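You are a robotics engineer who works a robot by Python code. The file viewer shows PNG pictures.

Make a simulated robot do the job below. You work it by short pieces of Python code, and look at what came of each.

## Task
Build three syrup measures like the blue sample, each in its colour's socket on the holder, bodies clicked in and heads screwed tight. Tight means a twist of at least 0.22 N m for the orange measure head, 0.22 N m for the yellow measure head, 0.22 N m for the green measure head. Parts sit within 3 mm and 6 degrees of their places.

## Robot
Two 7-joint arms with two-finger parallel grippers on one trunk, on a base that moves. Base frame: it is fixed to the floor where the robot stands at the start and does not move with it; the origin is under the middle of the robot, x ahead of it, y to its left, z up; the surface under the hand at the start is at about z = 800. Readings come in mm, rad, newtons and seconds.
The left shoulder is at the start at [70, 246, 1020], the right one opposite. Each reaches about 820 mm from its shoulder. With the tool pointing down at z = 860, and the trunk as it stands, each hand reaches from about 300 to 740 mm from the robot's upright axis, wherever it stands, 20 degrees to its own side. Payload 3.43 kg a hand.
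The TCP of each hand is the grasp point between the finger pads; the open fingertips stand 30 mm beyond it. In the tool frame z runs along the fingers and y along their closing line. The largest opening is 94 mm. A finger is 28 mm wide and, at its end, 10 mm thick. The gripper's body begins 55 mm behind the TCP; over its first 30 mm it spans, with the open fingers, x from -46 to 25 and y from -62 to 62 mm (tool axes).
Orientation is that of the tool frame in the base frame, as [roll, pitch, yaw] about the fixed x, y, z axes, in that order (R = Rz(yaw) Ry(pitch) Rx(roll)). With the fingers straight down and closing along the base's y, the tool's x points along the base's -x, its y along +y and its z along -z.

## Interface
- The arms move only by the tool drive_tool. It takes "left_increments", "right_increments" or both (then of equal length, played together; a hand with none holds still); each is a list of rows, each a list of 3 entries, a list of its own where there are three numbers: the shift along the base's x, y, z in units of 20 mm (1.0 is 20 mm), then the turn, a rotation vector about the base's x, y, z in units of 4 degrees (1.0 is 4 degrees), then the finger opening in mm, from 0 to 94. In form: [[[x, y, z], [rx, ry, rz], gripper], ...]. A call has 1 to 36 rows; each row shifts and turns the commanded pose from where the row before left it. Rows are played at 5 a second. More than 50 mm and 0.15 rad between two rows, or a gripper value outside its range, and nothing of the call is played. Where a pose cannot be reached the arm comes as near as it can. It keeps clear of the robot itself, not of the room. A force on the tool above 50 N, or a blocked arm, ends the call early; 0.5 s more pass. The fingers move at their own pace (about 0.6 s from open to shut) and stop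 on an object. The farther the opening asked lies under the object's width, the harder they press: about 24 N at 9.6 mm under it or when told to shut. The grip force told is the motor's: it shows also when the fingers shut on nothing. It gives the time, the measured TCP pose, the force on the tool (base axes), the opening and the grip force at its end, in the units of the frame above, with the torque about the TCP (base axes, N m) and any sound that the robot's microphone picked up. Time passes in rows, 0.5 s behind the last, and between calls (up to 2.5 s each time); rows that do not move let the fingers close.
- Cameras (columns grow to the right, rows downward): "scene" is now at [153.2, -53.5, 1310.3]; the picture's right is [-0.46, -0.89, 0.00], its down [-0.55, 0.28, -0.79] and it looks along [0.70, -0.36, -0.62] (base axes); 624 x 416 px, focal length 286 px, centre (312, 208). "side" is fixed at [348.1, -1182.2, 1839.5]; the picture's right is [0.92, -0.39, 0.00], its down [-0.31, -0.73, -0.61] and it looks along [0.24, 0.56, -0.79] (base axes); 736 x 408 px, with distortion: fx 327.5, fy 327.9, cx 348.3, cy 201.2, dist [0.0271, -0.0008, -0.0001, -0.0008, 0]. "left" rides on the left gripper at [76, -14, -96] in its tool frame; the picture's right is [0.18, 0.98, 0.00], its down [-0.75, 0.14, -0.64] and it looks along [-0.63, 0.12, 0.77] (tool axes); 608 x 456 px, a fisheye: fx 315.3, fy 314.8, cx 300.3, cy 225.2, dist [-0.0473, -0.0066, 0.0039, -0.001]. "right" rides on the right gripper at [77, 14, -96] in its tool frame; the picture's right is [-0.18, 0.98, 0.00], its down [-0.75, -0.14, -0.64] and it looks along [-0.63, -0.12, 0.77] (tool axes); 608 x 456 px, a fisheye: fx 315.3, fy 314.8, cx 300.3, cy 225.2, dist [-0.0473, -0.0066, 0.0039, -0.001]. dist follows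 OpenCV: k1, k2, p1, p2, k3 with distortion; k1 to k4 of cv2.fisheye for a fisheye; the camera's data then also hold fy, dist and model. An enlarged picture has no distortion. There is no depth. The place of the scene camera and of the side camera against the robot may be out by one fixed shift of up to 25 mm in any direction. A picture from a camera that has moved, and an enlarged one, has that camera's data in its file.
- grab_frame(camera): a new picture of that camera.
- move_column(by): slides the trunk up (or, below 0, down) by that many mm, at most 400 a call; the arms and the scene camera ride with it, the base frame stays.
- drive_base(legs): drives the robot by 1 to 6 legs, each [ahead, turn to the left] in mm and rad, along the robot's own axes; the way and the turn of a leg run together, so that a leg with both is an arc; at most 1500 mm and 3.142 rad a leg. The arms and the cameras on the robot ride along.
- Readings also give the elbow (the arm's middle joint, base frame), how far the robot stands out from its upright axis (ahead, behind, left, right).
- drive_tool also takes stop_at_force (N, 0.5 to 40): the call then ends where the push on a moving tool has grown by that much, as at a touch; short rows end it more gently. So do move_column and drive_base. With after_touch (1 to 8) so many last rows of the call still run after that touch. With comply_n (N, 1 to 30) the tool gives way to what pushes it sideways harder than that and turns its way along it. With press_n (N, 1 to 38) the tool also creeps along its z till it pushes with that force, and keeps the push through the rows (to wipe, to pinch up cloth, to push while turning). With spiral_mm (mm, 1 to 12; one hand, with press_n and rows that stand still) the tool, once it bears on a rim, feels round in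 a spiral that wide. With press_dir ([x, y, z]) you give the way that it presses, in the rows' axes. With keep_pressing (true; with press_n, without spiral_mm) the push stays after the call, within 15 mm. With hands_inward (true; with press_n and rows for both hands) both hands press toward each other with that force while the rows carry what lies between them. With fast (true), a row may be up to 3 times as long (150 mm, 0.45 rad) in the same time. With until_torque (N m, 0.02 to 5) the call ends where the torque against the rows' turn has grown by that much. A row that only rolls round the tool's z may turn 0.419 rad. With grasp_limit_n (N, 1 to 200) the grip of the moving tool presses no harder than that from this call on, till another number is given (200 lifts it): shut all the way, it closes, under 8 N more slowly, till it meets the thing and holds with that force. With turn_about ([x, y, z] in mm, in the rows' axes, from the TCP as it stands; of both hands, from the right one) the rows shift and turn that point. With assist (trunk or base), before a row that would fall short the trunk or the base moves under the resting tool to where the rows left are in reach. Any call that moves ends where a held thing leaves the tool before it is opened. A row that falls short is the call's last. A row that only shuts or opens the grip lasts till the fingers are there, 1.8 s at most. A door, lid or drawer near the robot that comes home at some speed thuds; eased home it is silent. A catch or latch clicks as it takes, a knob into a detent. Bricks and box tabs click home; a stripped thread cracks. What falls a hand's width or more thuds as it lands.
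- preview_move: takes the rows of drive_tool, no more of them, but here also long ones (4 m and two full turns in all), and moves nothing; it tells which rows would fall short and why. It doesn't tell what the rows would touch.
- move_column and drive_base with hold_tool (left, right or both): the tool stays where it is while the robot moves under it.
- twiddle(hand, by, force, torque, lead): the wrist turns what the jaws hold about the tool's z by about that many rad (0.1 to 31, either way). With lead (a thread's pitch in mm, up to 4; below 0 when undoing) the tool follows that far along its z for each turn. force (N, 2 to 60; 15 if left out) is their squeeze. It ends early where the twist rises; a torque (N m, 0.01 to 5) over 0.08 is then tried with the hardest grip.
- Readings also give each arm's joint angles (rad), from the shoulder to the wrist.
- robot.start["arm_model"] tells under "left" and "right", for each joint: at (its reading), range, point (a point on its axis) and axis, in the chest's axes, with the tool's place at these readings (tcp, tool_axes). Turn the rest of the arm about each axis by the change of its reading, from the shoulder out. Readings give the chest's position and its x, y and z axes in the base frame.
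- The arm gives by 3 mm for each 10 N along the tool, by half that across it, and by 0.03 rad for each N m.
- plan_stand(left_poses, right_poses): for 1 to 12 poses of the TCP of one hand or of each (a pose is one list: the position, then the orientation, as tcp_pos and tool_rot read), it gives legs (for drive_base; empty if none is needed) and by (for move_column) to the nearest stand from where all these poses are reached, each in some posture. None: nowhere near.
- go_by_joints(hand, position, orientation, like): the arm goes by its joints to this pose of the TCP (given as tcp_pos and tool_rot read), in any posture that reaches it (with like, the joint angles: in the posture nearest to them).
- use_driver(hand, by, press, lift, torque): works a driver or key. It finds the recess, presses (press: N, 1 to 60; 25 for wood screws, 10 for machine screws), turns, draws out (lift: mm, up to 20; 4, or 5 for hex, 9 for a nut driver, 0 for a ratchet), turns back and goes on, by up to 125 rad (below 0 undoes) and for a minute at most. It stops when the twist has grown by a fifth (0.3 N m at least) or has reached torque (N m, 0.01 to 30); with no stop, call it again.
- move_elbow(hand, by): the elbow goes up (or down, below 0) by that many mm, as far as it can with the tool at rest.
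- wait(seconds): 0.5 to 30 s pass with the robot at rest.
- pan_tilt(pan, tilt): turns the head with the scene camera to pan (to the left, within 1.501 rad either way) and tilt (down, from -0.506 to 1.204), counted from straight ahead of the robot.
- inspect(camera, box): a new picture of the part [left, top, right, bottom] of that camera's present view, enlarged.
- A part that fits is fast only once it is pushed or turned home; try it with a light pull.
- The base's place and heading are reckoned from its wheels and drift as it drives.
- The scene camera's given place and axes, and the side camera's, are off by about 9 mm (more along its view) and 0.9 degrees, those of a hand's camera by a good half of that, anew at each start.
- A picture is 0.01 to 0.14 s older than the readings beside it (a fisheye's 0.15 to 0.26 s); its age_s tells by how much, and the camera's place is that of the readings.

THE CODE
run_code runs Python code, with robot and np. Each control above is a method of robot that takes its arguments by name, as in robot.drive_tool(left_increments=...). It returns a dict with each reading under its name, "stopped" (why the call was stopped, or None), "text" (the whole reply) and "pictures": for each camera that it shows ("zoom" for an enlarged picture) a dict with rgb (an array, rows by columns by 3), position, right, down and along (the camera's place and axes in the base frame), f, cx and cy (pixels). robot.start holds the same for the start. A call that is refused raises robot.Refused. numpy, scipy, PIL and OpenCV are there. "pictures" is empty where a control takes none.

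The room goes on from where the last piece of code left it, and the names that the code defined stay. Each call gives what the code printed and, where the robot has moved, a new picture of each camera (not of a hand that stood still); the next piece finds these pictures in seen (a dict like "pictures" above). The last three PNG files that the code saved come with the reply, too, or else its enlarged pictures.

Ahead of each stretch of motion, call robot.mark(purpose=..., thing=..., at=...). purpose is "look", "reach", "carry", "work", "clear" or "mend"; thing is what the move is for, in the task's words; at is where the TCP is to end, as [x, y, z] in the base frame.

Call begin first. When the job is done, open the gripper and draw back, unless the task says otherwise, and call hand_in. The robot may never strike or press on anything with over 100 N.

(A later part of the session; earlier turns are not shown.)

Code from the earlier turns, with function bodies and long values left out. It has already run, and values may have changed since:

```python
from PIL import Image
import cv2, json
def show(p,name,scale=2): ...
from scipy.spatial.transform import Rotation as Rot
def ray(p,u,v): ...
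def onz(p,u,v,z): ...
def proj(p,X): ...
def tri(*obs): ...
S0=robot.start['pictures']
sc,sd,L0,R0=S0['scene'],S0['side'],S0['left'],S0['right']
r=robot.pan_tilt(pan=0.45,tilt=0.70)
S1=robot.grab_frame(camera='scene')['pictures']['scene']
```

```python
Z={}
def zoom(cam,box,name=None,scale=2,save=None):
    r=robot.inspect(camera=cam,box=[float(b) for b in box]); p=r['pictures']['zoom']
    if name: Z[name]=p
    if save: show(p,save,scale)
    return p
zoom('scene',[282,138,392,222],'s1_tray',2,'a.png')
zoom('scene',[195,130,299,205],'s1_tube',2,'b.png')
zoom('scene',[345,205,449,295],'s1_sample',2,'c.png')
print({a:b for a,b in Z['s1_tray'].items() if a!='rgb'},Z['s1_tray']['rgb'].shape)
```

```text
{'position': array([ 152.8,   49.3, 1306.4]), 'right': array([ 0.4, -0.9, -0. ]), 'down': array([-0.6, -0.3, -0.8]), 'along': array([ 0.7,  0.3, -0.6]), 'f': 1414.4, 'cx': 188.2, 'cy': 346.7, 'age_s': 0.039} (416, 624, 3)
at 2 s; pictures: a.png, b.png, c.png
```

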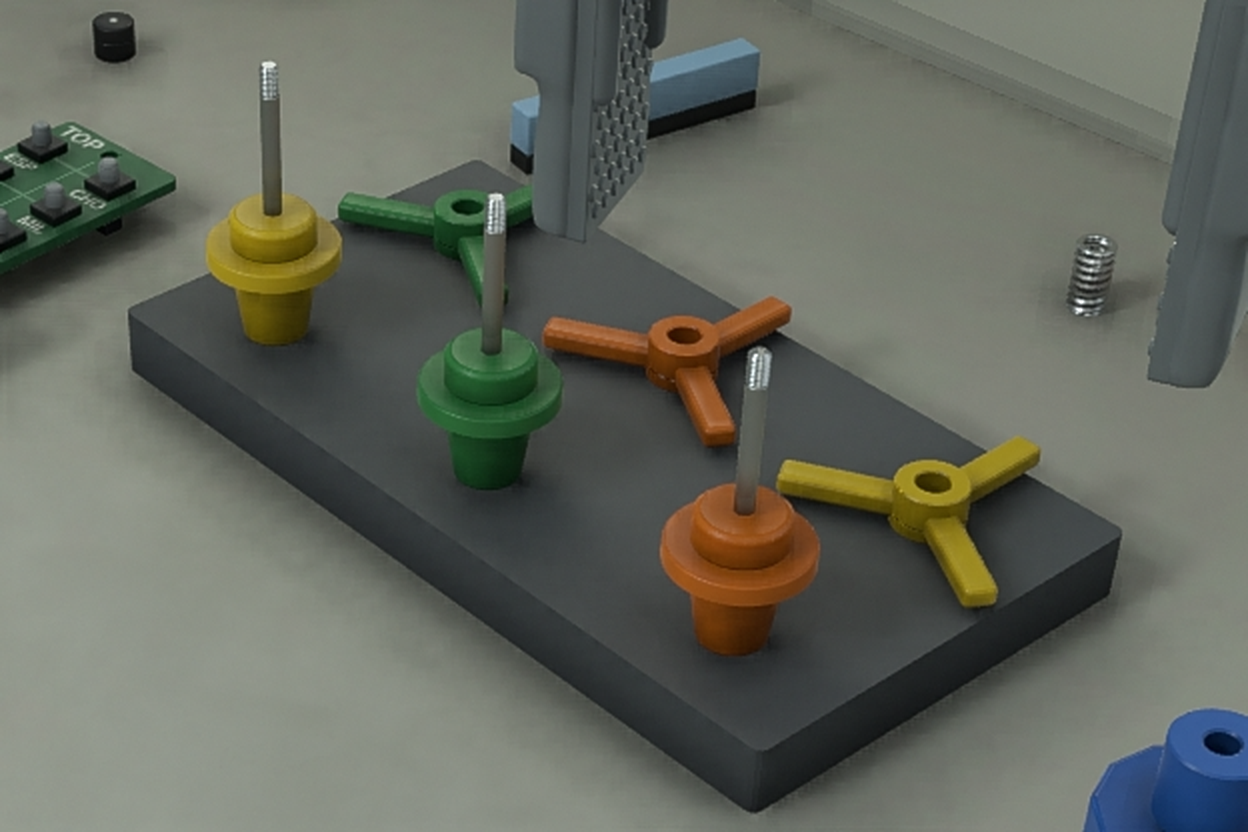

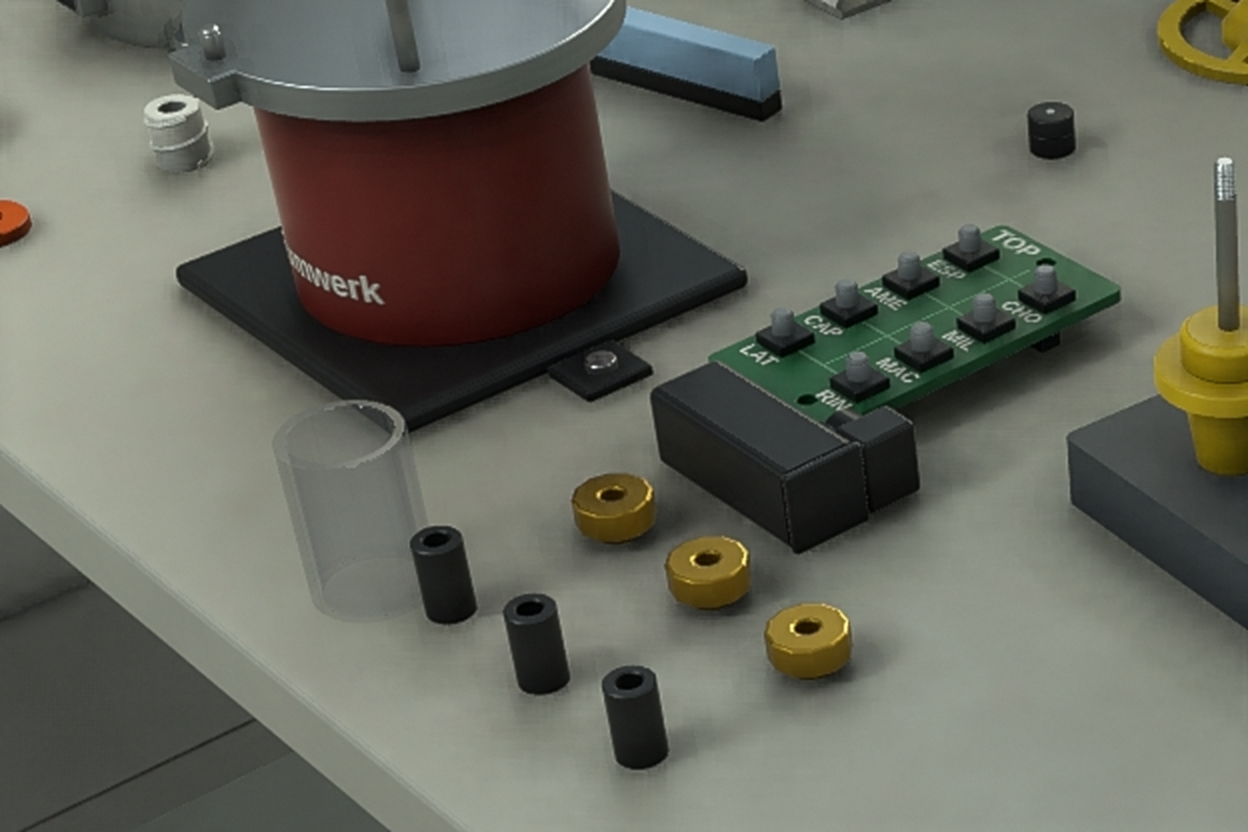

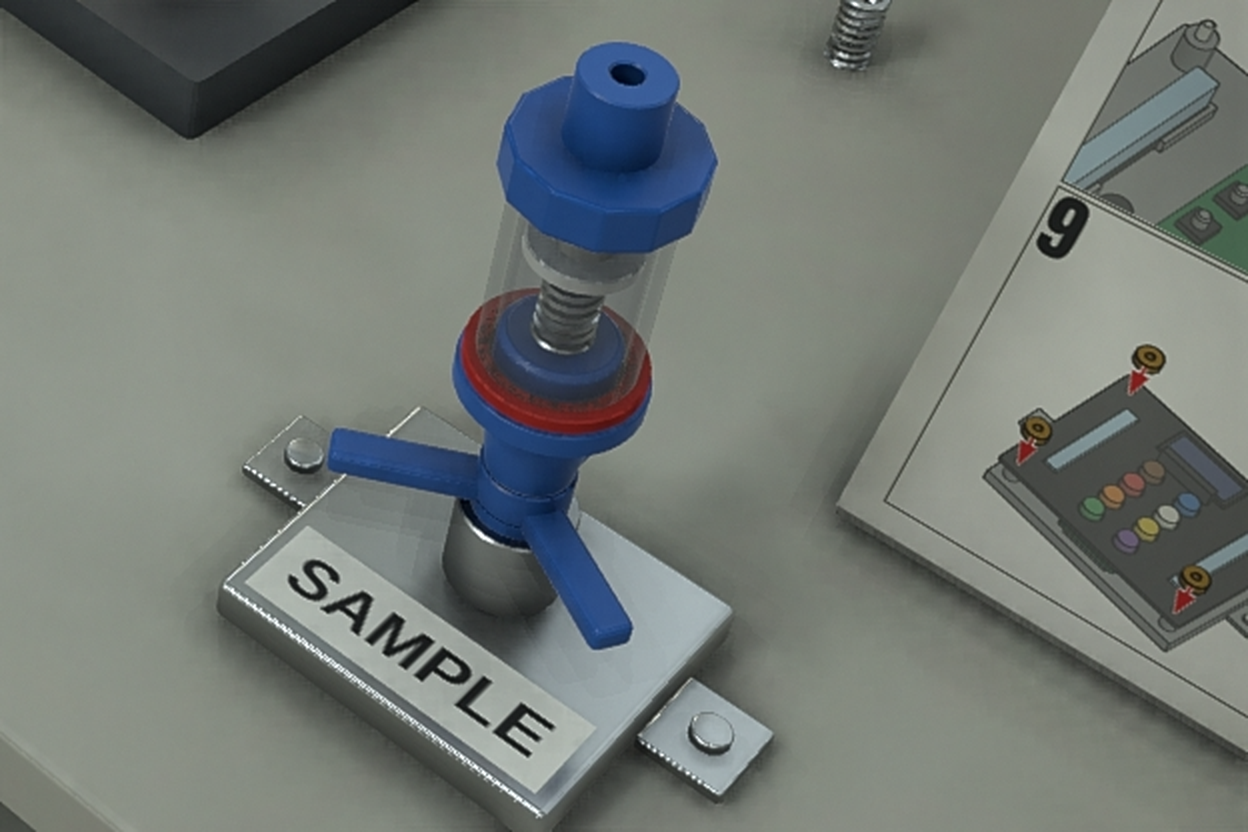

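```python
E=[onz(S1,u/2,v/2,800) for u,v in [(340,312),(600,522),(800,688),(960,812)]]+[onz(sc,u,v,800) for u,v in [(0,393),(300,354),(620,312)]]
E=np.array(E); print(E)
c=np.polyfit(E[:,1],E[:,0],1); print(c, np.degrees(np.arctan(c[0])))
ang=-np.arctan(c[0]); eU=np.array([np.cos(ang),np.sin(ang),0]); eV=np.array([-np.sin(ang),np.cos(ang),0])
def UV(X): X=np.array(X,float); return np.array([X@eU,X@eV,X[2]])
def XY(U,V,z=0): return U*eU+V*eV+np.array([0,0,z])
print([UV(e) for e in E])
print('leg foot',UV(onz(S1,600/2,730/2,0)),UV(onz(S1,396/2,502/2,0)))
print('shelf edge', [UV(onz(S1,610/2,655/2,z)) for z in (100,150,200)])
print('right leg', [UV(onz(sc,u,v,z)) for u,v,z in [(462,340,760),(428,405,300),(428,405,100)]])
print('card bottom',UV(onz(sc,187,282,800)),UV(onz(sc,373,260,800)))
X,e=tri((sc,168,137),(S1,981/2,263/2),(sd,334.5,79.5)); print('card top left',UV(X),e)
X,e=tri((sd,338,135),(sd,338,135.01)) if False else (onz(sd,338,135,X[2]),0); print('card top right',UV(X))
for n,(u,v) in dict(backR=(350,195),backL=(346,122),wall1=(410,250),wall2=(378,80)).items(): print(n,UV(onz(sd,u,v,800)))
for n,(u,v) in dict(tube1=(283,297),tube2=(348,359),p1=(329,262),p2=(293,317),spring=(290,334),yh=(402,354),ring1=(384,276),ring3=(390,322),p3=(373,150),gh=(358,129),oh=(364,100),sp2=(357,93),tube3=(281,66),yb=(312,73),gb=(311,83),ob=(309,95),card1=(304,197),bowl=(332,217)).items():
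    print(n,UV(onz(sd,u,v,805)))
print('scene')
for n,(u,v) in dict(tube3=(223,183),sp3=(421.5,211),sp2=(384,168),oh=(408,173)).items(): print(n,UV(onz(S1,u,v,800)))
for n,(u,v) in dict(sp3=(166,235),sp2=(103,217),oh=(133,206),p1=(465,221),tube1=(546,258),tube2=(552,199),sp1=(578,246),yh=(515,173)).items(): print(n,UV(onz(sc,u,v,800)))
for n,(u,v) in dict(o=(255,293),y=(313,288),g=(368.5,281)).items(): print(n,UV(onz(sc,u,v,830)))
zoom('side',[150,180,270,310],None,1.5,'a.png')
```

```text
[[ 734.   883.4  800. ]
 [ 515.8  254.3  800. ]
 [ 427.4    9.9  800. ]
 [ 386.7 -119.5  800. ]
 [ 536.2  305.2  800. ]
 [ 372.2 -143.2  800. ]
 [ 154.8 -740.   800. ]]
[  0.4 423.8] 19.635902537276813
[array([ 394.4, 1078.7,  800. ]), array([400.3, 412.9, 800. ]), array([399.2, 152.9, 800. ]), array([404.3,  17.4, 800. ]), array([402.4, 467.7, 800. ]), array([398.7,  -9.8, 800. ]), array([ 394.5, -645. ,  800. ])]
leg foot [445.  493.2   0. ] [ 446.3 1398.9    0. ]
shelf edge [array([541.2, 560.8, 100. ]), array([524.1, 541.7, 150. ]), array([506.9, 522.5, 200. ])]
right leg [array([ 401.2, -328.7,  760. ]), array([ 425.9, -391.7,  300. ]), array([ 478.1, -469.5,  100. ])]
card bottom [584.8 218.1 800. ] [ 591.2 -201.9  800. ]
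card top left [ 736.2  221.5 1069.6] [6.3 5.3 7.8]
card top right [ 738.8 -107.2 1069.6]
backR [ 778.8 -163.1  800. ]
backL [786.4 297.4 800. ]
wall1 [ 979.1 -427.9  800. ]
wall2 [983.8 649.3 800. ]
tube1 [ 536.3 -578.5  805. ]
tube2 [ 736.9 -774.4  805. ]
p1 [ 687.7 -461.9  805. ]
p2 [ 571.9 -644.8  805. ]
spring [ 565.4 -695.2  805. ]
yh [ 895.2 -769.8  805. ]
ring1 [ 872.8 -524.6  805. ]
ring3 [ 872.5 -677.2  805. ]
p3 [898.2  88.1 805. ]
gh [841.  236.1 805. ]
oh [889.3 463.3 805. ]
sp2 [857.2 526.8 805. ]
tube3 [435.5 812.9 805. ]
yb [615.7 731.2 805. ]
gb [611.1 632.7 805. ]
ob [601.8 522.6 805. ]
card1 [ 592.9 -167.   805. ]
bowl [ 703.  -271.4  805. ]
scene
tube3 [439.3 803.2 800. ]
sp3 [753.  307.7 800. ]
sp2 [863.4 504.9 800. ]
oh [893.2 433.2 800. ]
sp3 [745.4 302.4 800. ]
sp2 [844.7 495.1 800. ]
oh [886.3 430.1 800. ]
p1 [ 693.1 -493.5  800. ]
tube1 [ 542.  -609.4  800. ]
tube2 [ 752.6 -809.5  800. ]
sp1 [ 566.9 -718.2  800. ]
yh [ 905.4 -802.6  800. ]
o [514.4  66.8 830. ]
y [510.6 -48.3 830. ]
g [ 512.3 -163.7  830. ]
at 2 s; pictures: a.png
```

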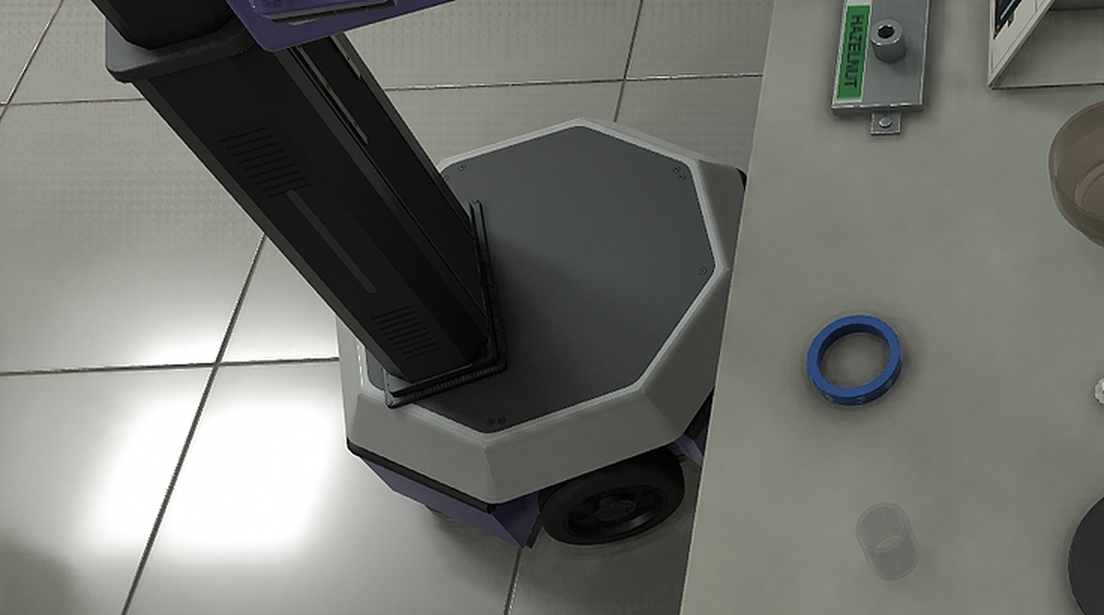

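```python
def bright(p,name,scale=2,g=0.6):
    a=(255*(p['rgb']/255.)**g).astype(np.uint8)
    im=Image.fromarray(a); im.resize((int(im.width*scale),int(im.height*scale)),Image.LANCZOS).save(name)
p=zoom('scene',[150,180,500,416],'s1_legs'); bright(p,'a.png')
q=dict(rgb=sc['rgb'][300:,150:]); bright(q,'b.png',3)
p=zoom('scene',[315,70,425,185],'s1_hand'); bright(p,'c.png',2,0.8)
```

```text
at 2 s; pictures: a.png, b.png, c.png
```

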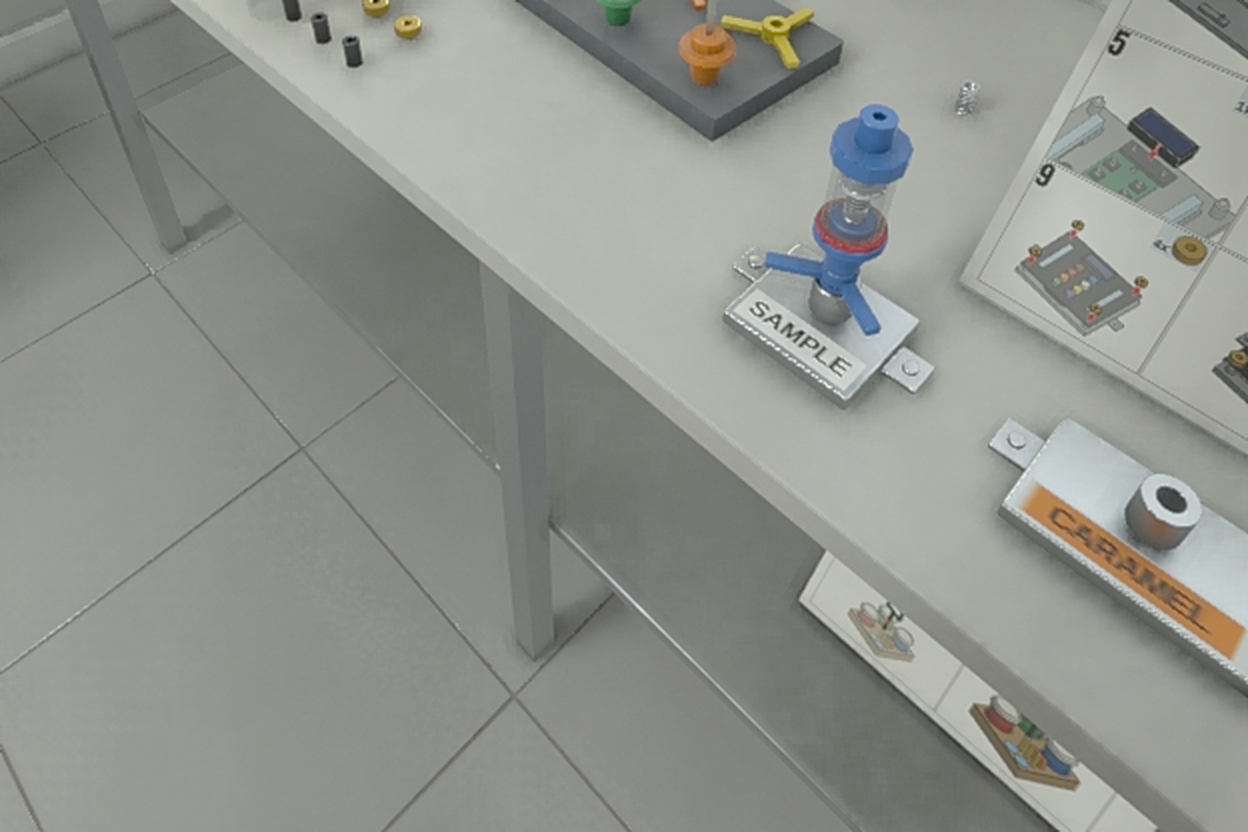

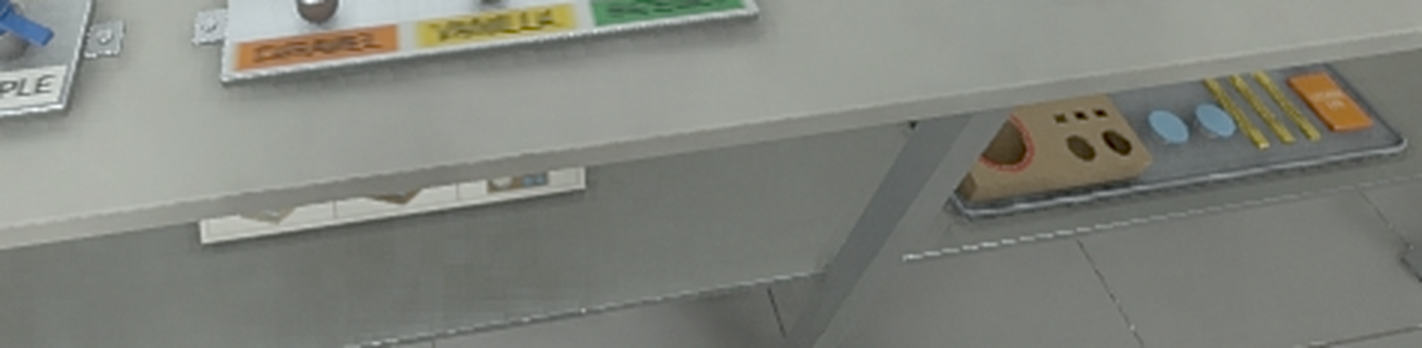

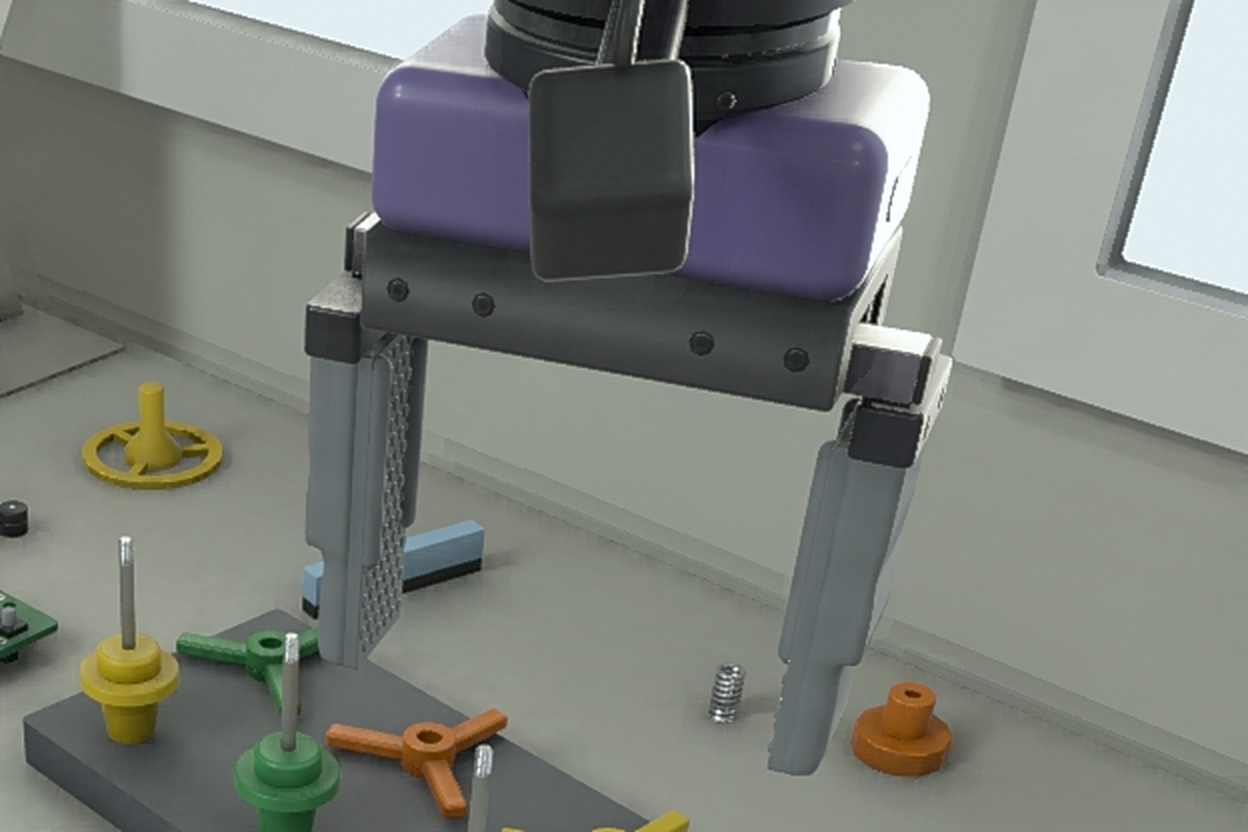

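```python
p=Z['s1_legs']
for z in (150,200,250,300):
    print(z,UV(onz(p,143/2,115/2,z)),UV(onz(p,553/2,524/2,z)),UV(onz(p,860/2,830/2,z)))
print('feet',UV(onz(p,533/2,660/2,0)),UV(onz(p,554/2,645/2,0)),UV(onz(p,513/2,643/2,0)),UV(onz(p,172/2,253/2,0)),UV(onz(p,187/2,244/2,0)))
for z in (200,250,300): print('right',z,UV(onz(sc,150+828/3,300+270/3,z)),UV(onz(sc,150+905/3,300+258/3,z)))
AM=robot.start['arm_model']
def fk(hand,q):
    m=AM[hand]; R=np.eye(3); t=np.zeros(3); pts=[]
    for i in range(7):
        p=np.array(m['point'][i]); a=np.array(m['axis'][i]); a=a/np.linalg.norm(a)
        pts.append(R@p+t)
        Ri=Rot.from_rotvec(a*(q[i]-m['at'][i])).as_matrix()
        t=t+R@(p-Ri@p); R=R@Ri
    return R@np.array(m['tcp'])+t, R@np.array(m['tool_axes']).T, np.array(pts)
for h in ('left','right'):
    P,R_,pts=fk(h,robot.start[h+'_joint angles']); print(P,R_,pts)
    print(np.linalg.norm(pts[3]-pts[1]),np.linalg.norm(pts[5]-pts[3]))
    P,R_,pts=fk(h,np.zeros(7)); print(P,R_,pts)
# try the robot's own planner
def pose(U,V,z,yaw=np.pi): 
    X=XY(U,V,z); return [float(X[0]),float(X[1]),float(z),np.pi,0,float(yaw)]
print(robot.plan_stand(left_poses=[pose(512,-164,900),pose(513,67,900),pose(700,690,850),pose(890,432,840),pose(610,705,880)])['text'])
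```

```text
150 [ 519.7 1579.7  150. ] [520.3 538.6 150. ] [520.7 112.4 150. ]
200 [ 502.7 1515.6  200. ] [503.3 519.5 200. ] [503.7 111.7 200. ]
250 [ 485.8 1451.6  250. ] [486.3 500.5 250. ] [486.7 111.1 250. ]
300 [ 468.8 1387.5  300. ] [469.3 481.4 300. ] [469.7 110.5 300. ]
feet [436.5 489.2   0. ] [466.5 483.7   0. ] [432.3 520.8   0. ] [ 438.2 1398.7    0. ] [ 466.4 1399.4    0. ]
right 200 [ 495.6 -444.   200. ] [ 495.3 -538.9  200. ]
right 250 [ 480.6 -424.   250. ] [ 480.3 -514.6  250. ]
right 300 [ 465.5 -403.9  300. ] [ 465.3 -490.3  300. ]
[562.3 153.4  68.2] [[-1. -0.  0.]
 [-0.  1. -0.]
 [-0. -0. -1.]] [[ 69.9 177.2   0.1]
 [ 69.9 246.4   0.1]
 [112.2 244.3  75.8]
 [236.  231.8 238.6]
 [341.3 208.8 264.9]
 [562.  153.8 258.2]
 [562.1 153.7 203.2]]
290.99658090786835 335.7803597562851
[  69.9  246.4 -813.9] [[-1. -0.  0.]
 [-0.  1. -0.]
 [-0. -0. -1.]] [[  69.9  177.2    0.1]
 [  69.9  246.4    0.1]
 [  70.   246.3  -86.7]
 [  40.3  246.4 -289.4]
 [  70.   246.4 -396.4]
 [  70.   246.4 -623.9]
 [  70.   246.4 -678.9]]
[ 466.8 -355.1   28.5] [[-1.  0. -0.]
 [ 0.  1. -0.]
 [ 0. -0. -1.]] [[  69.9 -177.     0.1]
 [  69.9 -246.2    0.1]
 [  81.9 -302.4   65.2]
 [ 139.  -427.4  217. ]
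 [ 248.5 -416.9  232.5]
 [ 466.9 -355.1  218.5]
 [ 466.9 -355.1  163.5]]
290.96566491087896 335.78056667414324
[  70.1 -246.2 -813.8] [[-1. -0.  0.]
 [-0.  1. -0.]
 [-0. -0. -1.]] [[  69.9 -177.     0.1]
 [  69.9 -246.2    0.1]
 [  70.  -246.1  -86.7]
 [  40.4 -246.2 -289.3]
 [  70.1 -246.2 -396.4]
 [  70.  -246.2 -623.8]
 [  70.  -246.2 -678.8]]
legs: [[300.0, 0.0], [0.0, -0.524]]
by: 0.0
at 2 s; pictures: scene, side
```

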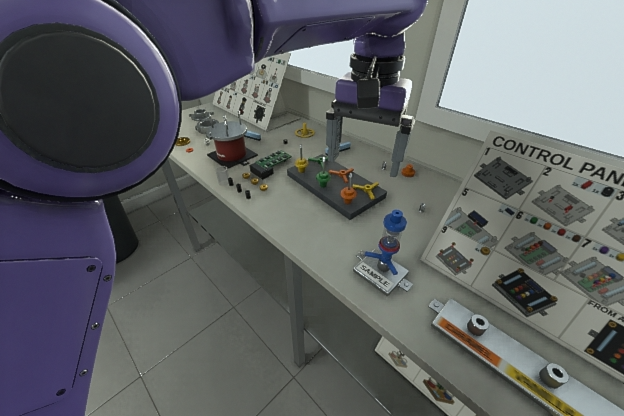

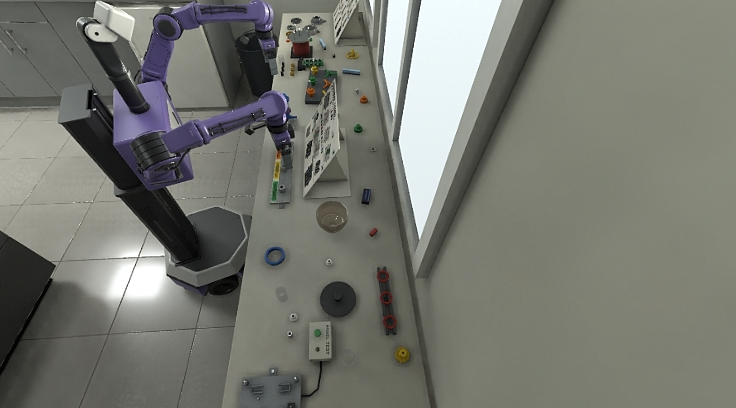

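```python
def zero_axes(hand):
    m=AM[hand]; R=np.eye(3); A=[]
    for i in range(7):
        a=np.array(m['axis'][i]); a=a/np.linalg.norm(a); A.append(R@a)
        R=R@Rot.from_rotvec(a*(0-m['at'][i])).as_matrix()
    return np.array(A)
np.set_printoptions(precision=3)
for h in AM: print(zero_axes(h))
ZA={h:zero_axes(h) for h in AM}; ZP={h:fk(h,np.zeros(7)) for h in AM}
def rv(a,t):
    a=np.asarray(a,float); K=np.array([[0,-a[2],a[1]],[a[2],0,-a[0]],[-a[1],a[0],0]]); return np.eye(3)+np.sin(t)*K+(1-np.cos(t))*K@K
def sub1(a,p,q):
    p=p-a*(a@p); q=q-a*(a@q); return np.arctan2(a@np.cross(p,q),p@q)
def sub2(a1,a2,p,q):
    c=a1@a2; al=(c*(a2@p)-a1@q)/(c*c-1); be=(c*(a1@q)-a2@p)/(c*c-1); n=np.cross(a1,a2)
    g2=(p@p-al*al-be*be-2*al*be*c)/(n@n)
    if g2<0: return []
    out=[]
    for s in (1,-1):
        z=al*a1+be*a2+s*np.sqrt(g2)*n; out.append((sub1(a1,z,q),sub1(a2,p,z)))
    return out
def three(a1,a2,a3,R):
    out=[]
    for t1,t2 in sub2(a1,a2,a3,R@a3):
        Rr=(rv(a1,t1)@rv(a2,t2)).T@R; v=np.cross(a3,a2); out.append((t1,t2,sub1(a3,v,Rr@v)))
    return out
def ik_all(hand,P,Rt,sw=np.radians(np.arange(-120,121,10))):
    A=ZA[hand]; tcp0,Rt0,pts=ZP[hand]; S=pts[1]; E0=pts[3]; W0=pts[5]; rng=np.array(AM[hand]['range'])
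    W=P-Rt[:,2]*190.0; d=np.linalg.norm(W-S); l1=np.linalg.norm(E0-S); l2=np.linalg.norm(W0-E0)
    if d>=l1+l2: return []
    inner=np.arccos((l1*l1+l2*l2-d*d)/(2*l1*l2)); in0=np.arccos(((S-E0)@(W0-E0))/l1/l2)
    q4=in0-inner
    cand=[q4,-q4,np.pi-inner+(np.pi-in0)]
    q4=min(cand,key=lambda t:abs(np.linalg.norm(E0+rv(A[3],t)@(W0-E0)-S)-d)+(0 if t>0 else 1))
    if not rng[3,0]<q4<rng[3,1]: return []
    R4=rv(A[3],q4); Wl=E0+R4@(W0-E0)-S; El=E0-S
    def frame(w,e):
        x=w/np.linalg.norm(w); y=e-x*(x@e); y/=np.linalg.norm(y); return np.stack([x,y,np.cross(x,y)],1)
    F0=frame(Wl,El); n=(W-S)/d; up=np.array([0,0,1.])-n*n[2]; up/=np.linalg.norm(up); out=[]
    for s in sw:
        Rs=frame(W-S,rv(n,s)@up)@F0.T
        for q1,q2,q3 in three(A[0],A[1],A[2],Rs):
            if q1<-1.2: q1+=2*np.pi
            if not(rng[0,0]<q1<rng[0,1] and rng[1,0]<q2<rng[1,1] and rng[2,0]<q3<rng[2,1]): continue
            Rw=(Rs@R4).T@Rt@Rt0.T
            for q5,q6,q7 in three(A[4],A[5],A[6],Rw):
                q=np.array([q1,q2,q3,q4,q5,q6,q7])
                if np.all(q>rng[:,0]) and np.all(q<rng[:,1]): out.append((s,q,S+Rs@El,W))
    return out
def Rdown(yaw): return Rot.from_euler('xyz',[np.pi,0,yaw]).as_matrix()
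for h in AM:
    P,R_,pts=fk(h,robot.start[h+'_joint angles'])
    for s,q,E_,W in ik_all(h,P,R_): print(h,round(np.degrees(s)),q,E_.round())
```

```text
[[ 0.    -1.     0.   ]
 [ 1.     0.     0.   ]
 [-0.     0.     1.   ]
 [-0.     1.    -0.   ]
 [-0.     0.     1.   ]
 [ 0.    -0.866  0.5  ]
 [-0.     0.     1.   ]]
[[ 0.    -1.     0.   ]
 [-1.     0.    -0.   ]
 [ 0.    -0.    -1.   ]
 [ 0.     1.    -0.   ]
 [ 0.    -0.    -1.   ]
 [-0.    -0.866 -0.5  ]
 [ 0.    -0.    -1.   ]]
left -90 [ 2.001  0.425  1.664  1.101 -0.249 -2.613  1.824] [319. 339. 118.]
left -90 [2.001 0.425 1.664 1.101 0.742 2.614 2.815] [319. 339. 118.]
left -80 [ 2.108  0.425  1.475  1.101 -0.243 -2.439  1.659] [308. 339. 139.]
left -80 [2.108 0.425 1.475 1.101 1.021 2.439 2.923] [308. 339. 139.]
left -70 [ 2.212  0.407  1.288  1.101 -0.2   -2.3    1.522] [297. 335. 159.]
left -70 [2.212 0.407 1.288 1.101 1.26  2.3   2.982] [297. 335. 159.]
left -60 [ 2.31   0.371  1.106  1.101 -0.133 -2.183  1.398] [285. 327. 179.]
left -50 [ 2.399  0.32   0.931  1.101 -0.046 -2.086  1.283] [274. 315. 196.]
left -40 [ 2.475  0.255  0.764  1.101  0.056 -2.006  1.172] [263. 300. 211.]
left -40 [2.475 0.255 0.764 1.101 1.868 2.006 2.984] [263. 300. 211.]
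left -30 [ 2.538  0.18   0.606  1.101  0.172 -1.943  1.066] [253. 282. 223.]
left -30 [2.538 0.18  0.606 1.101 2.05  1.943 2.944] [253. 282. 223.]
left -20 [ 2.587  0.096  0.454  1.101  0.302 -1.898  0.965] [245. 261. 232.]
left -20 [2.587 0.096 0.454 1.101 2.225 1.898 2.888] [245. 261. 232.]
left -10 [ 2.624  0.006  0.307  1.101  0.442 -1.871  0.869] [238. 239. 238.]
left -10 [2.624 0.006 0.307 1.101 2.392 1.871 2.818] [238. 239. 238.]
left 0 [ 2.646 -0.089  0.163  1.101  0.593 -1.862  0.78 ] [232. 216. 240.]
left 0 [ 2.646 -0.089  0.163  1.101  2.552  1.862  2.738] [232. 216. 240.]
left 10 [ 2.655 -0.186  0.02   1.101  0.753 -1.871  0.699] [229. 192. 238.]
left 10 [ 2.655 -0.186  0.02   1.101  2.702  1.871  2.649] [229. 192. 238.]
left 20 [ 2.65  -0.283 -0.126  1.101  0.921 -1.899  0.63 ] [227. 169. 232.]
left 20 [ 2.65  -0.283 -0.126  1.101  2.843  1.899  2.552] [227. 169. 232.]
left 30 [ 2.629 -0.379 -0.278  1.101  1.096 -1.944  0.575] [228. 147. 223.]
right -30 [ 2.791 -0.323 -0.617  1.659  0.965 -1.657 -0.126] [ 189. -171.  255.]
right -20 [ 2.865 -0.206 -0.489  1.659  0.789 -1.598 -0.037] [ 173. -201.  268.]
right -10 [ 2.923 -0.082 -0.373  1.659  0.619 -1.561  0.069] [ 160. -233.  277.]
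right -10 [ 2.923 -0.082 -0.373  1.659  2.84   1.561  2.29 ] [ 160. -233.  277.]
right 0 [ 2.966  0.048 -0.263  1.659  0.454 -1.549  0.188] [ 149. -268.  279.]
right 0 [ 2.966  0.048 -0.263  1.659  2.686  1.549  2.419] [ 149. -268.  279.]
right 50 [ 2.95   0.723  0.306  1.659 -0.162 -1.842  0.87 ] [ 140. -431.  214.]
right 50 [2.95  0.723 0.306 1.659 1.815 1.842 2.848] [ 140. -431.  214.]
right 60 [ 2.877  0.85   0.467  1.659 -0.229 -1.964  1.014] [ 148. -455.  187.]
right 60 [2.877 0.85  0.467 1.659 1.627 1.964 2.87 ] [ 148. -455.  187.]
right 70 [ 2.758  0.965  0.67   1.659 -0.271 -2.108  1.165] [ 159. -474.  158.]
right 70 [2.758 0.965 0.67  1.659 1.427 2.108 2.863] [ 159. -474.  158.]
right 70 [-0.384  2.176 -2.472  1.659 -0.271 -2.108  1.165] [ 159. -474.  158.]
right 70 [-0.384  2.176 -2.472  1.659  1.427  2.108  2.863] [ 159. -474.  158.]
right 80 [ 2.572  1.061  0.936  1.659 -0.283 -2.276  1.329] [ 172. -487.  127.]
right 80 [2.572 1.061 0.936 1.659 1.209 2.276 2.82 ] [ 172. -487.  127.]
right 80 [-0.57   2.081 -2.205  1.659 -0.283 -2.276  1.329] [ 172. -487.  127.]
right 80 [-0.57   2.081 -2.205  1.659  1.209  2.276  2.82 ] [ 172. -487.  127.]
right 90 [ 2.306  1.122  1.281  1.659 -0.252 -2.479  1.522] [ 188. -495.   95.]
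right 90 [2.306 1.122 1.281 1.659 0.952 2.479 2.726] [ 188. -495.   95.]
right 90 [-0.836  2.02  -1.86   1.659 -0.252 -2.479  1.522] [ 188. -495.   95.]
right 90 [-0.836  2.02  -1.86   1.659  0.952  2.479  2.726] [ 188. -495.   95.]
right 100 [ 1.986  1.135  1.679  1.659 -0.127 -2.763  1.796] [ 205. -496.   63.]
right 100 [1.986 1.135 1.679 1.659 0.604 2.763 2.528] [ 205. -496.   63.]
at 2 s; pictures: none, as the robot has not moved
```

```python
TG=dict(so=(513,67,865),sy=(511,-48,865),sg=(512,-164,865),soH=(513,67,1010),sgH=(512,-164,1010),
 ly=(700,490,853),lg=(700,690,853),bo=(602,495,870),by=(610,705,870),sp3=(750,305,835),sp2=(855,500,835),oh=(890,432,835),gh=(838,205,835),p3=(895,60,833),t3=(437,800,860),
 p1=(692,-490,833),t1=(540,-605,860),p2=(575,-672,833),sp1=(566,-718,835),t2=(750,-805,860),yh=(902,-800,835),r1=(875,-552,843),r2=(875,-628,843),r3=(875,-705,843))
cardpts=np.array([[588+t*149,v,800+t*270] for t in np.linspace(0,1,15) for v in np.linspace(-202,221,22)])
def segd(P,a,b):
    d=b-a; t=np.clip((P-a)@d/(d@d),0,1); return np.linalg.norm(P-a-t[:,None]*d,axis=1).min()
def evalstand(hand,u0,v0,th,zc,names,verbose=True):
    Rb=rv([0,0,1],np.radians(th)); O=np.array([u0,v0,zc]); res={}
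    for n in names:
        P=Rb.T@(np.array(TG[n])-O); S=ZP[hand][2][1]
        az=np.arctan2(P[1]-S[1],P[0]-S[0])
        sol=[s for s in ik_all(hand,P,Rdown(np.pi+az),np.radians(np.arange(-80,81,10))) if s[1][1]<1.45]
        best=None
        for s,q,E_,W in sol:
            Ew=Rb@E_+O; Ww=Rb@W+O; c=min(segd(cardpts,Ew,Ww),150)
            hd=segd(np.array([[110,0,290.]]),E_,W)
            sc_=min(c,hd-60)-abs(s)*5
            if best is None or sc_>best[0]: best=(sc_,round(np.degrees(s)),round(c),round(hd),round(np.linalg.norm(W-S)),P[:2].round())
        res[n]=best
        if verbose: print('  ',n,None if best is None else best[1:], '' if best else round(np.linalg.norm(P+[0,0,190]-S)))
    return res
Ln=['so','sy','sg','soH','sgH','ly','lg','bo','by','sp3','sp2','oh','gh','p3','t3']
for st in [(160,100,-30,1100),(160,100,-40,1150),(160,60,-50,1200)]:
    print(st); evalstand('left',*st,Ln)
Rn=['so','sy','sg','soH','sgH','p1','t1','p2','sp1','t2','yh','r1','r2','r3']
for st in [(130,-330,20,1020),(130,-400,40,1020),(130,-470,60,1020)]:
    print(st); evalstand('right',*st,Rn)
```

```text
(160, 100, -30, 1100)
   so (0, 150, 217, 275, array([322., 148.])) 
   sy (-10, 150, 237, 370, array([378.,  47.])) 
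   sg (-10, 150, 233, 475, array([437., -53.])) 
   soH (-40, 150, 313, 289, array([322., 148.])) 
   sgH (-20, 150, 240, 484, array([437., -53.])) 
   ly (0, 150, 438, 418, array([273., 608.])) 
   lg (0, 150, 530, 547, array([173., 781.])) 
   bo (10, 150, 387, 339, array([185., 563.])) 
   by (10, 150, 499, 504, array([ 87., 749.])) 
   sp3 (-30, 91, 479, 414, array([408., 473.])) 
   sp2 (0, 150, 516, 562, array([402., 694.])) 
   oh (0, 150, 510, 572, array([466., 653.])) 
   gh (-80, 61, 587, 505, array([535., 430.])) 
   p3 (-10, 26, 452, 598, array([657., 333.])) 
   t3 (40, 150, 551, 532, array([-110.,  745.])) 
(160, 100, -40, 1150)
   so None 245
   sy (0, 150, 228, 337, array([364., 112.])) 
   sg (0, 150, 233, 442, array([439.,  24.])) 
   soH None 232
   sgH (-10, 150, 235, 434, array([439.,  24.])) 
   ly (0, 150, 485, 424, array([163., 646.])) 
   lg (20, 150, 567, 564, array([ 34., 799.])) 
   bo (10, 150, 448, 352, array([ 85., 587.])) 
   by (30, 150, 550, 527, array([-44., 753.])) 
   sp3 (-30, 90, 514, 403, array([320., 536.])) 
   sp2 (0, 150, 552, 561, array([275., 753.])) 
   oh (0, 150, 544, 565, array([346., 724.])) 
   gh (-80, 59, 615, 484, array([452., 516.])) 
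   p3 (-10, 61, 480, 569, array([589., 442.])) 
   t3 None 569
(160, 60, -50, 1200)
   so None 212
   sy (0, 150, 287, 283, array([308., 199.])) 
   sg (0, 150, 272, 378, array([398., 126.])) 
   soH None 154
   sgH (0, 150, 220, 349, array([398., 126.])) 
   ly (20, 150, 542, 474, array([ 18., 690.])) 
   lg None 628
   bo (30, 150, 527, 415, array([-49., 618.])) 
   by (80, 150, 635, 598, array([-205.,  759.])) 
   sp3 (-10, 83, 526, 421, array([192., 609.])) 
   sp2 (0, 150, 605, 596, array([110., 815.])) 
   oh (0, 150, 596, 590, array([184., 798.])) 
   gh (0, 62, 513, 479, array([325., 613.])) 
   p3 (-10, 86, 522, 542, array([472., 563.])) 
   t3 None 654
(130, -330, 20, 1020)
   so None 649
   sy (20, 150, 240, 542, array([454., 135.])) 
   sg (10, 150, 216, 441, array([416.,  25.])) 
   soH None 672
   sgH (20, 150, 227, 475, array([416.,  25.])) 
   p1 (0, 150, 318, 415, array([ 473., -343.])) 
   t1 (-20, 150, 208, 270, array([ 291., -399.])) 
   p2 (0, 150, 332, 324, array([ 301., -474.])) 
   sp1 (0, 150, 347, 338, array([ 277., -514.])) 
   t2 (0, 150, 457, 542, array([ 420., -658.])) 
   yh None 675
   r1 (0, 150, 447, 595, array([ 624., -463.])) 
   r2 (0, 150, 472, 602, array([ 598., -535.])) 
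   r3 (0, 150, 511, 618, array([ 572., -607.])) 
(130, -400, 40, 1020)
   so None 635
   sy (0, 150, 225, 525, array([518.,  25.])) 
   sg (10, 150, 249, 418, array([444., -65.])) 
   soH None 659
   sgH (10, 150, 237, 453, array([444., -65.])) 
   p1 (0, 150, 327, 354, array([ 373., -430.])) 
   t1 None 210
   p2 (-10, 150, 303, 266, array([ 166., -494.])) 
   sp1 (-10, 150, 323, 284, array([ 130., -524.])) 
   t2 (0, 150, 446, 486, array([ 215., -709.])) 
   yh (0, 150, 560, 616, array([ 334., -803.])) 
   r1 (0, 150, 441, 533, array([ 473., -595.])) 
   r2 (0, 150, 461, 540, array([ 424., -654.])) 
   r3 (0, 150, 487, 557, array([ 375., -713.])) 
(130, -470, 60, 1020)
   so (0, 150, 353, 616, array([657., -63.])) 
   sy (0, 150, 268, 504, array([ 556., -119.])) 
   sg (0, 150, 245, 394, array([ 456., -178.])) 
   soH None 640
   sgH (10, 150, 273, 431, array([ 456., -178.])) 
   p1 (0, 150, 336, 317, array([ 264., -497.])) 
   t1 None 180
   p2 None 241
   sp1 (-20, 150, 345, 264, array([   3., -502.])) 
   t2 (-20, 150, 447, 462, array([  20., -704.])) 
   yh (-10, 150, 545, 588, array([ 100., -834.])) 
   r1 (0, 150, 451, 497, array([ 301., -686.])) 
   r2 (0, 150, 467, 506, array([ 236., -724.])) 
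   r3 (0, 150, 488, 526, array([ 169., -763.]))
at 2 s; pictures: none, as the robot has not moved
```

```python
p=zoom('left',[110,135,260,300],'L_f1',1.6); bright(p,'a.png',1.6,0.75)
p=zoom('left',[365,165,505,320],'L_f2',1.6); bright(p,'b.png',1.6,0.75)
p=zoom('left',[90,130,520,400],'L_all',1.6); bright(p,'c.png',1.6,0.75)
for k in ('L_f1','L_f2','L_all'): print({a:b for a,b in Z[k].items() if a!='rgb'},Z[k]['rgb'].shape)
r=robot.grab_frame(camera='left'); print(r.keys()); print({a:b for a,b in r['pictures']['left'].items() if a!='rgb'})
print(robot.start['left_tcp_pos'],robot.start['left_tool_rot'])
```

```text
{'position': array([ 486.6,  140.1, 1184.5]), 'right': array([-0.184,  0.983, -0.003]), 'down': array([0.754, 0.143, 0.642]), 'along': array([ 0.631,  0.116, -0.767]), 'f': 956.3, 'cx': 717.4, 'cy': 334.3, 'age_s': 0.194} (608, 608, 3)
{'position': array([ 486.6,  140.1, 1184.5]), 'right': array([-0.184,  0.983, -0.003]), 'down': array([0.754, 0.143, 0.642]), 'along': array([ 0.631,  0.116, -0.767]), 'f': 988.3, 'cx': -204.8, 'cy': 231.6, 'age_s': 0.194} (608, 608, 3)
{'position': array([ 486.6,  140.1, 1184.5]), 'right': array([-0.184,  0.983, -0.003]), 'down': array([0.754, 0.143, 0.642]), 'along': array([ 0.631,  0.116, -0.767]), 'f': 299.2, 'cx': 292.8, 'cy': 237.6, 'age_s': 0.194} (608, 608, 3)
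dict_keys(['stopped', 'text', 'taken', 'pictures'])
{'position': array([ 486.6,  140.1, 1184.5]), 'right': array([-0.184,  0.983, -0.003]), 'down': array([0.754, 0.143, 0.642]), 'along': array([ 0.631,  0.116, -0.767]), 'f': 315.3, 'cx': 300.3, 'cy': 225.2, 'fy': 314.8, 'dist': array([-0.047, -0.007,  0.004, -0.001]), 'model': 'fisheye', 'age_s': 0.194}
[561.6, 153.5, 1086.9] [3.141, 0.0, 3.141]
at 2 s; pictures: a.png, b.png, c.png
```

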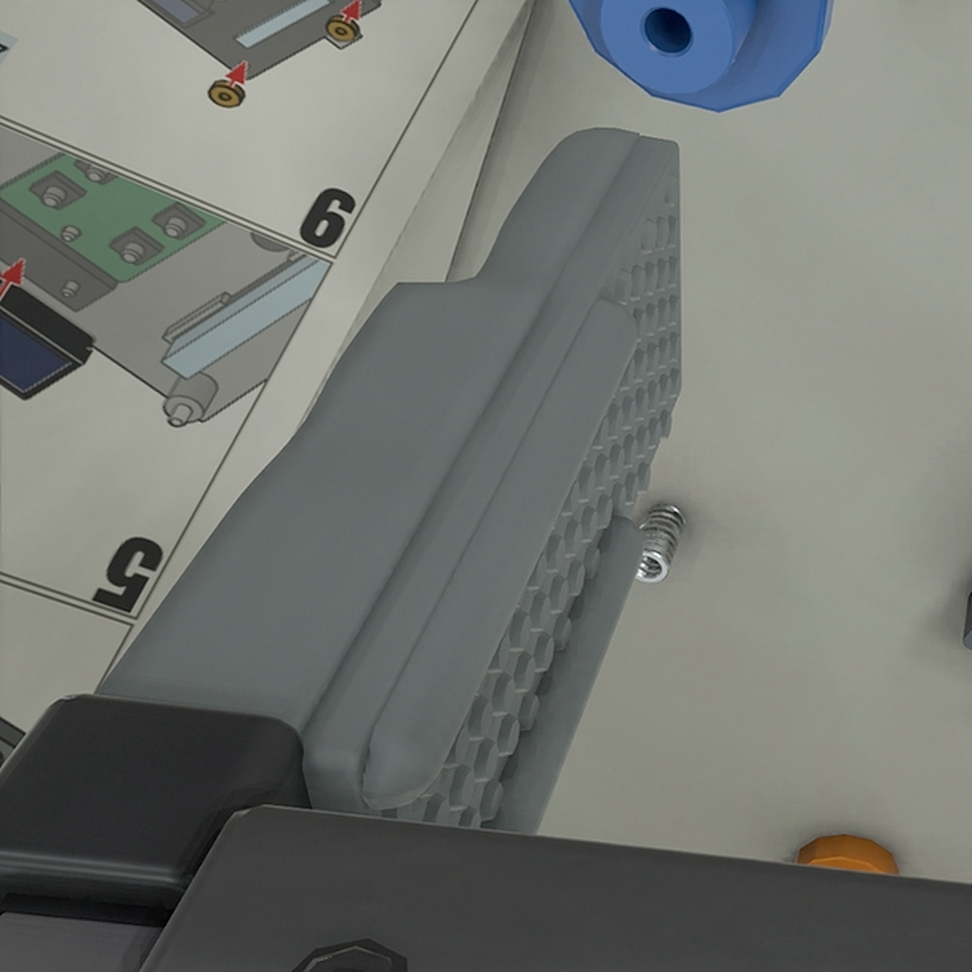

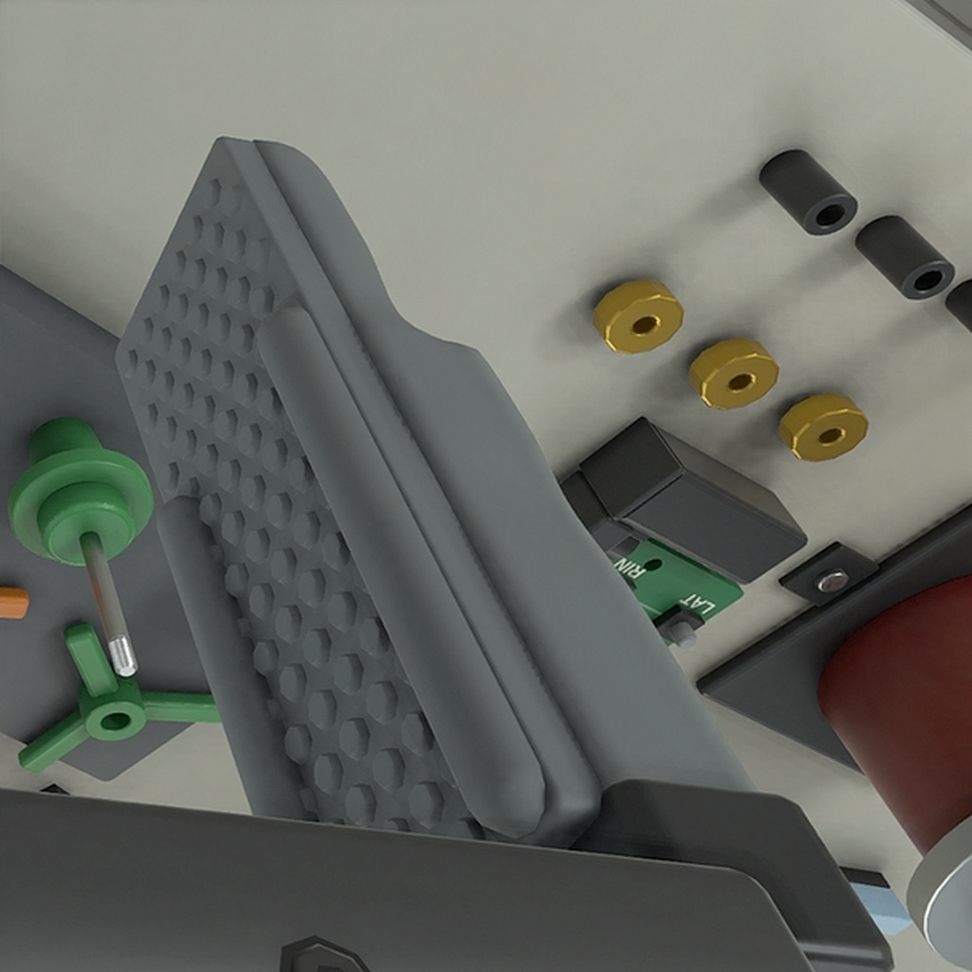

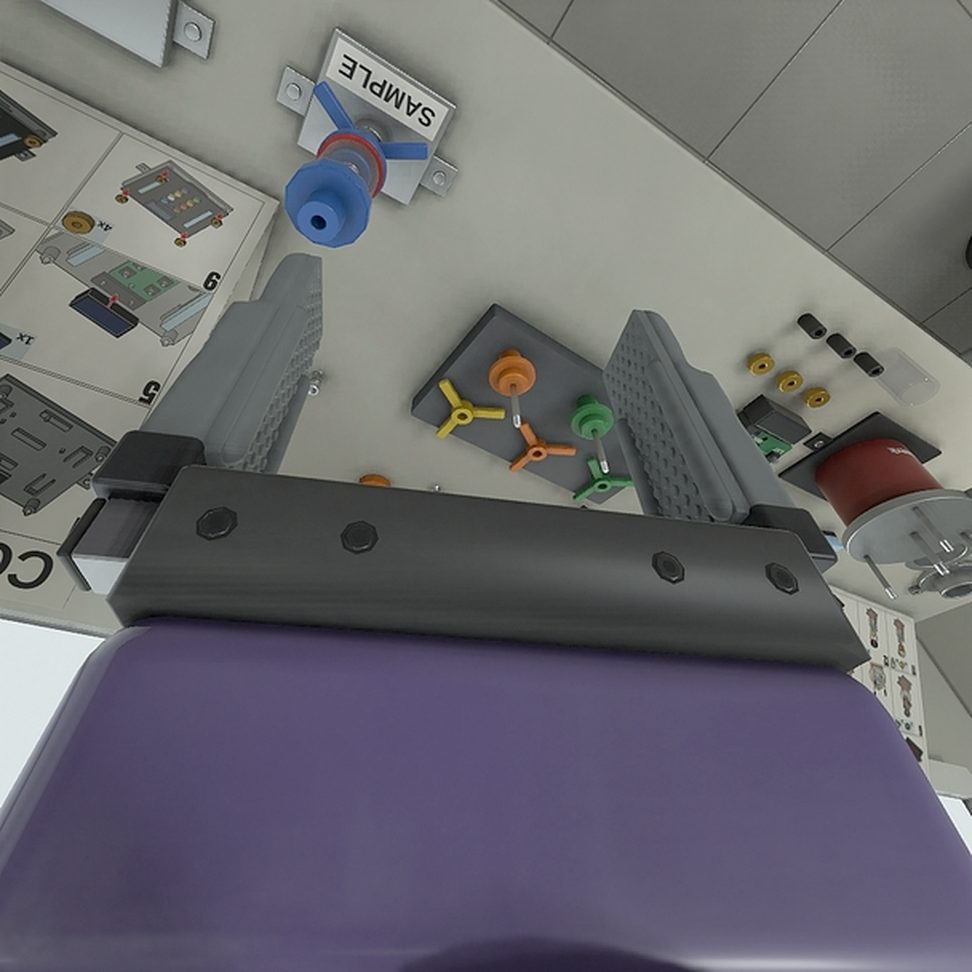

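```python
np.set_printoptions(precision=2)
def Rtool(rot): return Rot.from_euler('xyz',rot).as_matrix()
def intool(p,pos,rot):
    R=Rtool(rot); q=dict(p); q['position']=R.T@(np.array(p['position'])-np.array(pos))
    for k in ('right','down','along'): q[k]=R.T@np.array(p[k])
    return q
for nm,pts,y in (('L_f1',[(679,141),(681,393)],-46.95),('L_f2',[(220,136),(116,352)],46.95)):
    q=intool(Z[nm],robot.start['left_tcp_pos'],robot.start['left_tool_rot'])
    for u,v in pts:
        o,d=ray(q,u/1.6,v/1.6); print(nm,o+d*(y-o[1])/d[1], o+d*(30-o[2])/d[2])
p=zoom('right',[100,165,240,320],'R_f1',1.6); bright(p,'a.png',1.6,0.7)
p=zoom('right',[380,125,530,290],'R_f2',1.6); bright(p,'b.png',1.6,0.7)
p=zoom('right',[90,130,520,400],'R_all',1.6); bright(p,'c.png',1.6,0.7)
```

```text
L_f1 [  0.42 -46.95  43.12] [  7.37 -43.82  30.  ]
L_f1 [-30.09 -46.95  42.93] [-20.42 -43.86  30.  ]
L_f2 [11.87 46.95 22.09] [ 7.7  50.94 30.  ]
L_f2 [-13.22  46.95  22.33] [-18.86  50.81  30.  ]
at 2 s; pictures: a.png, b.png, c.png
```

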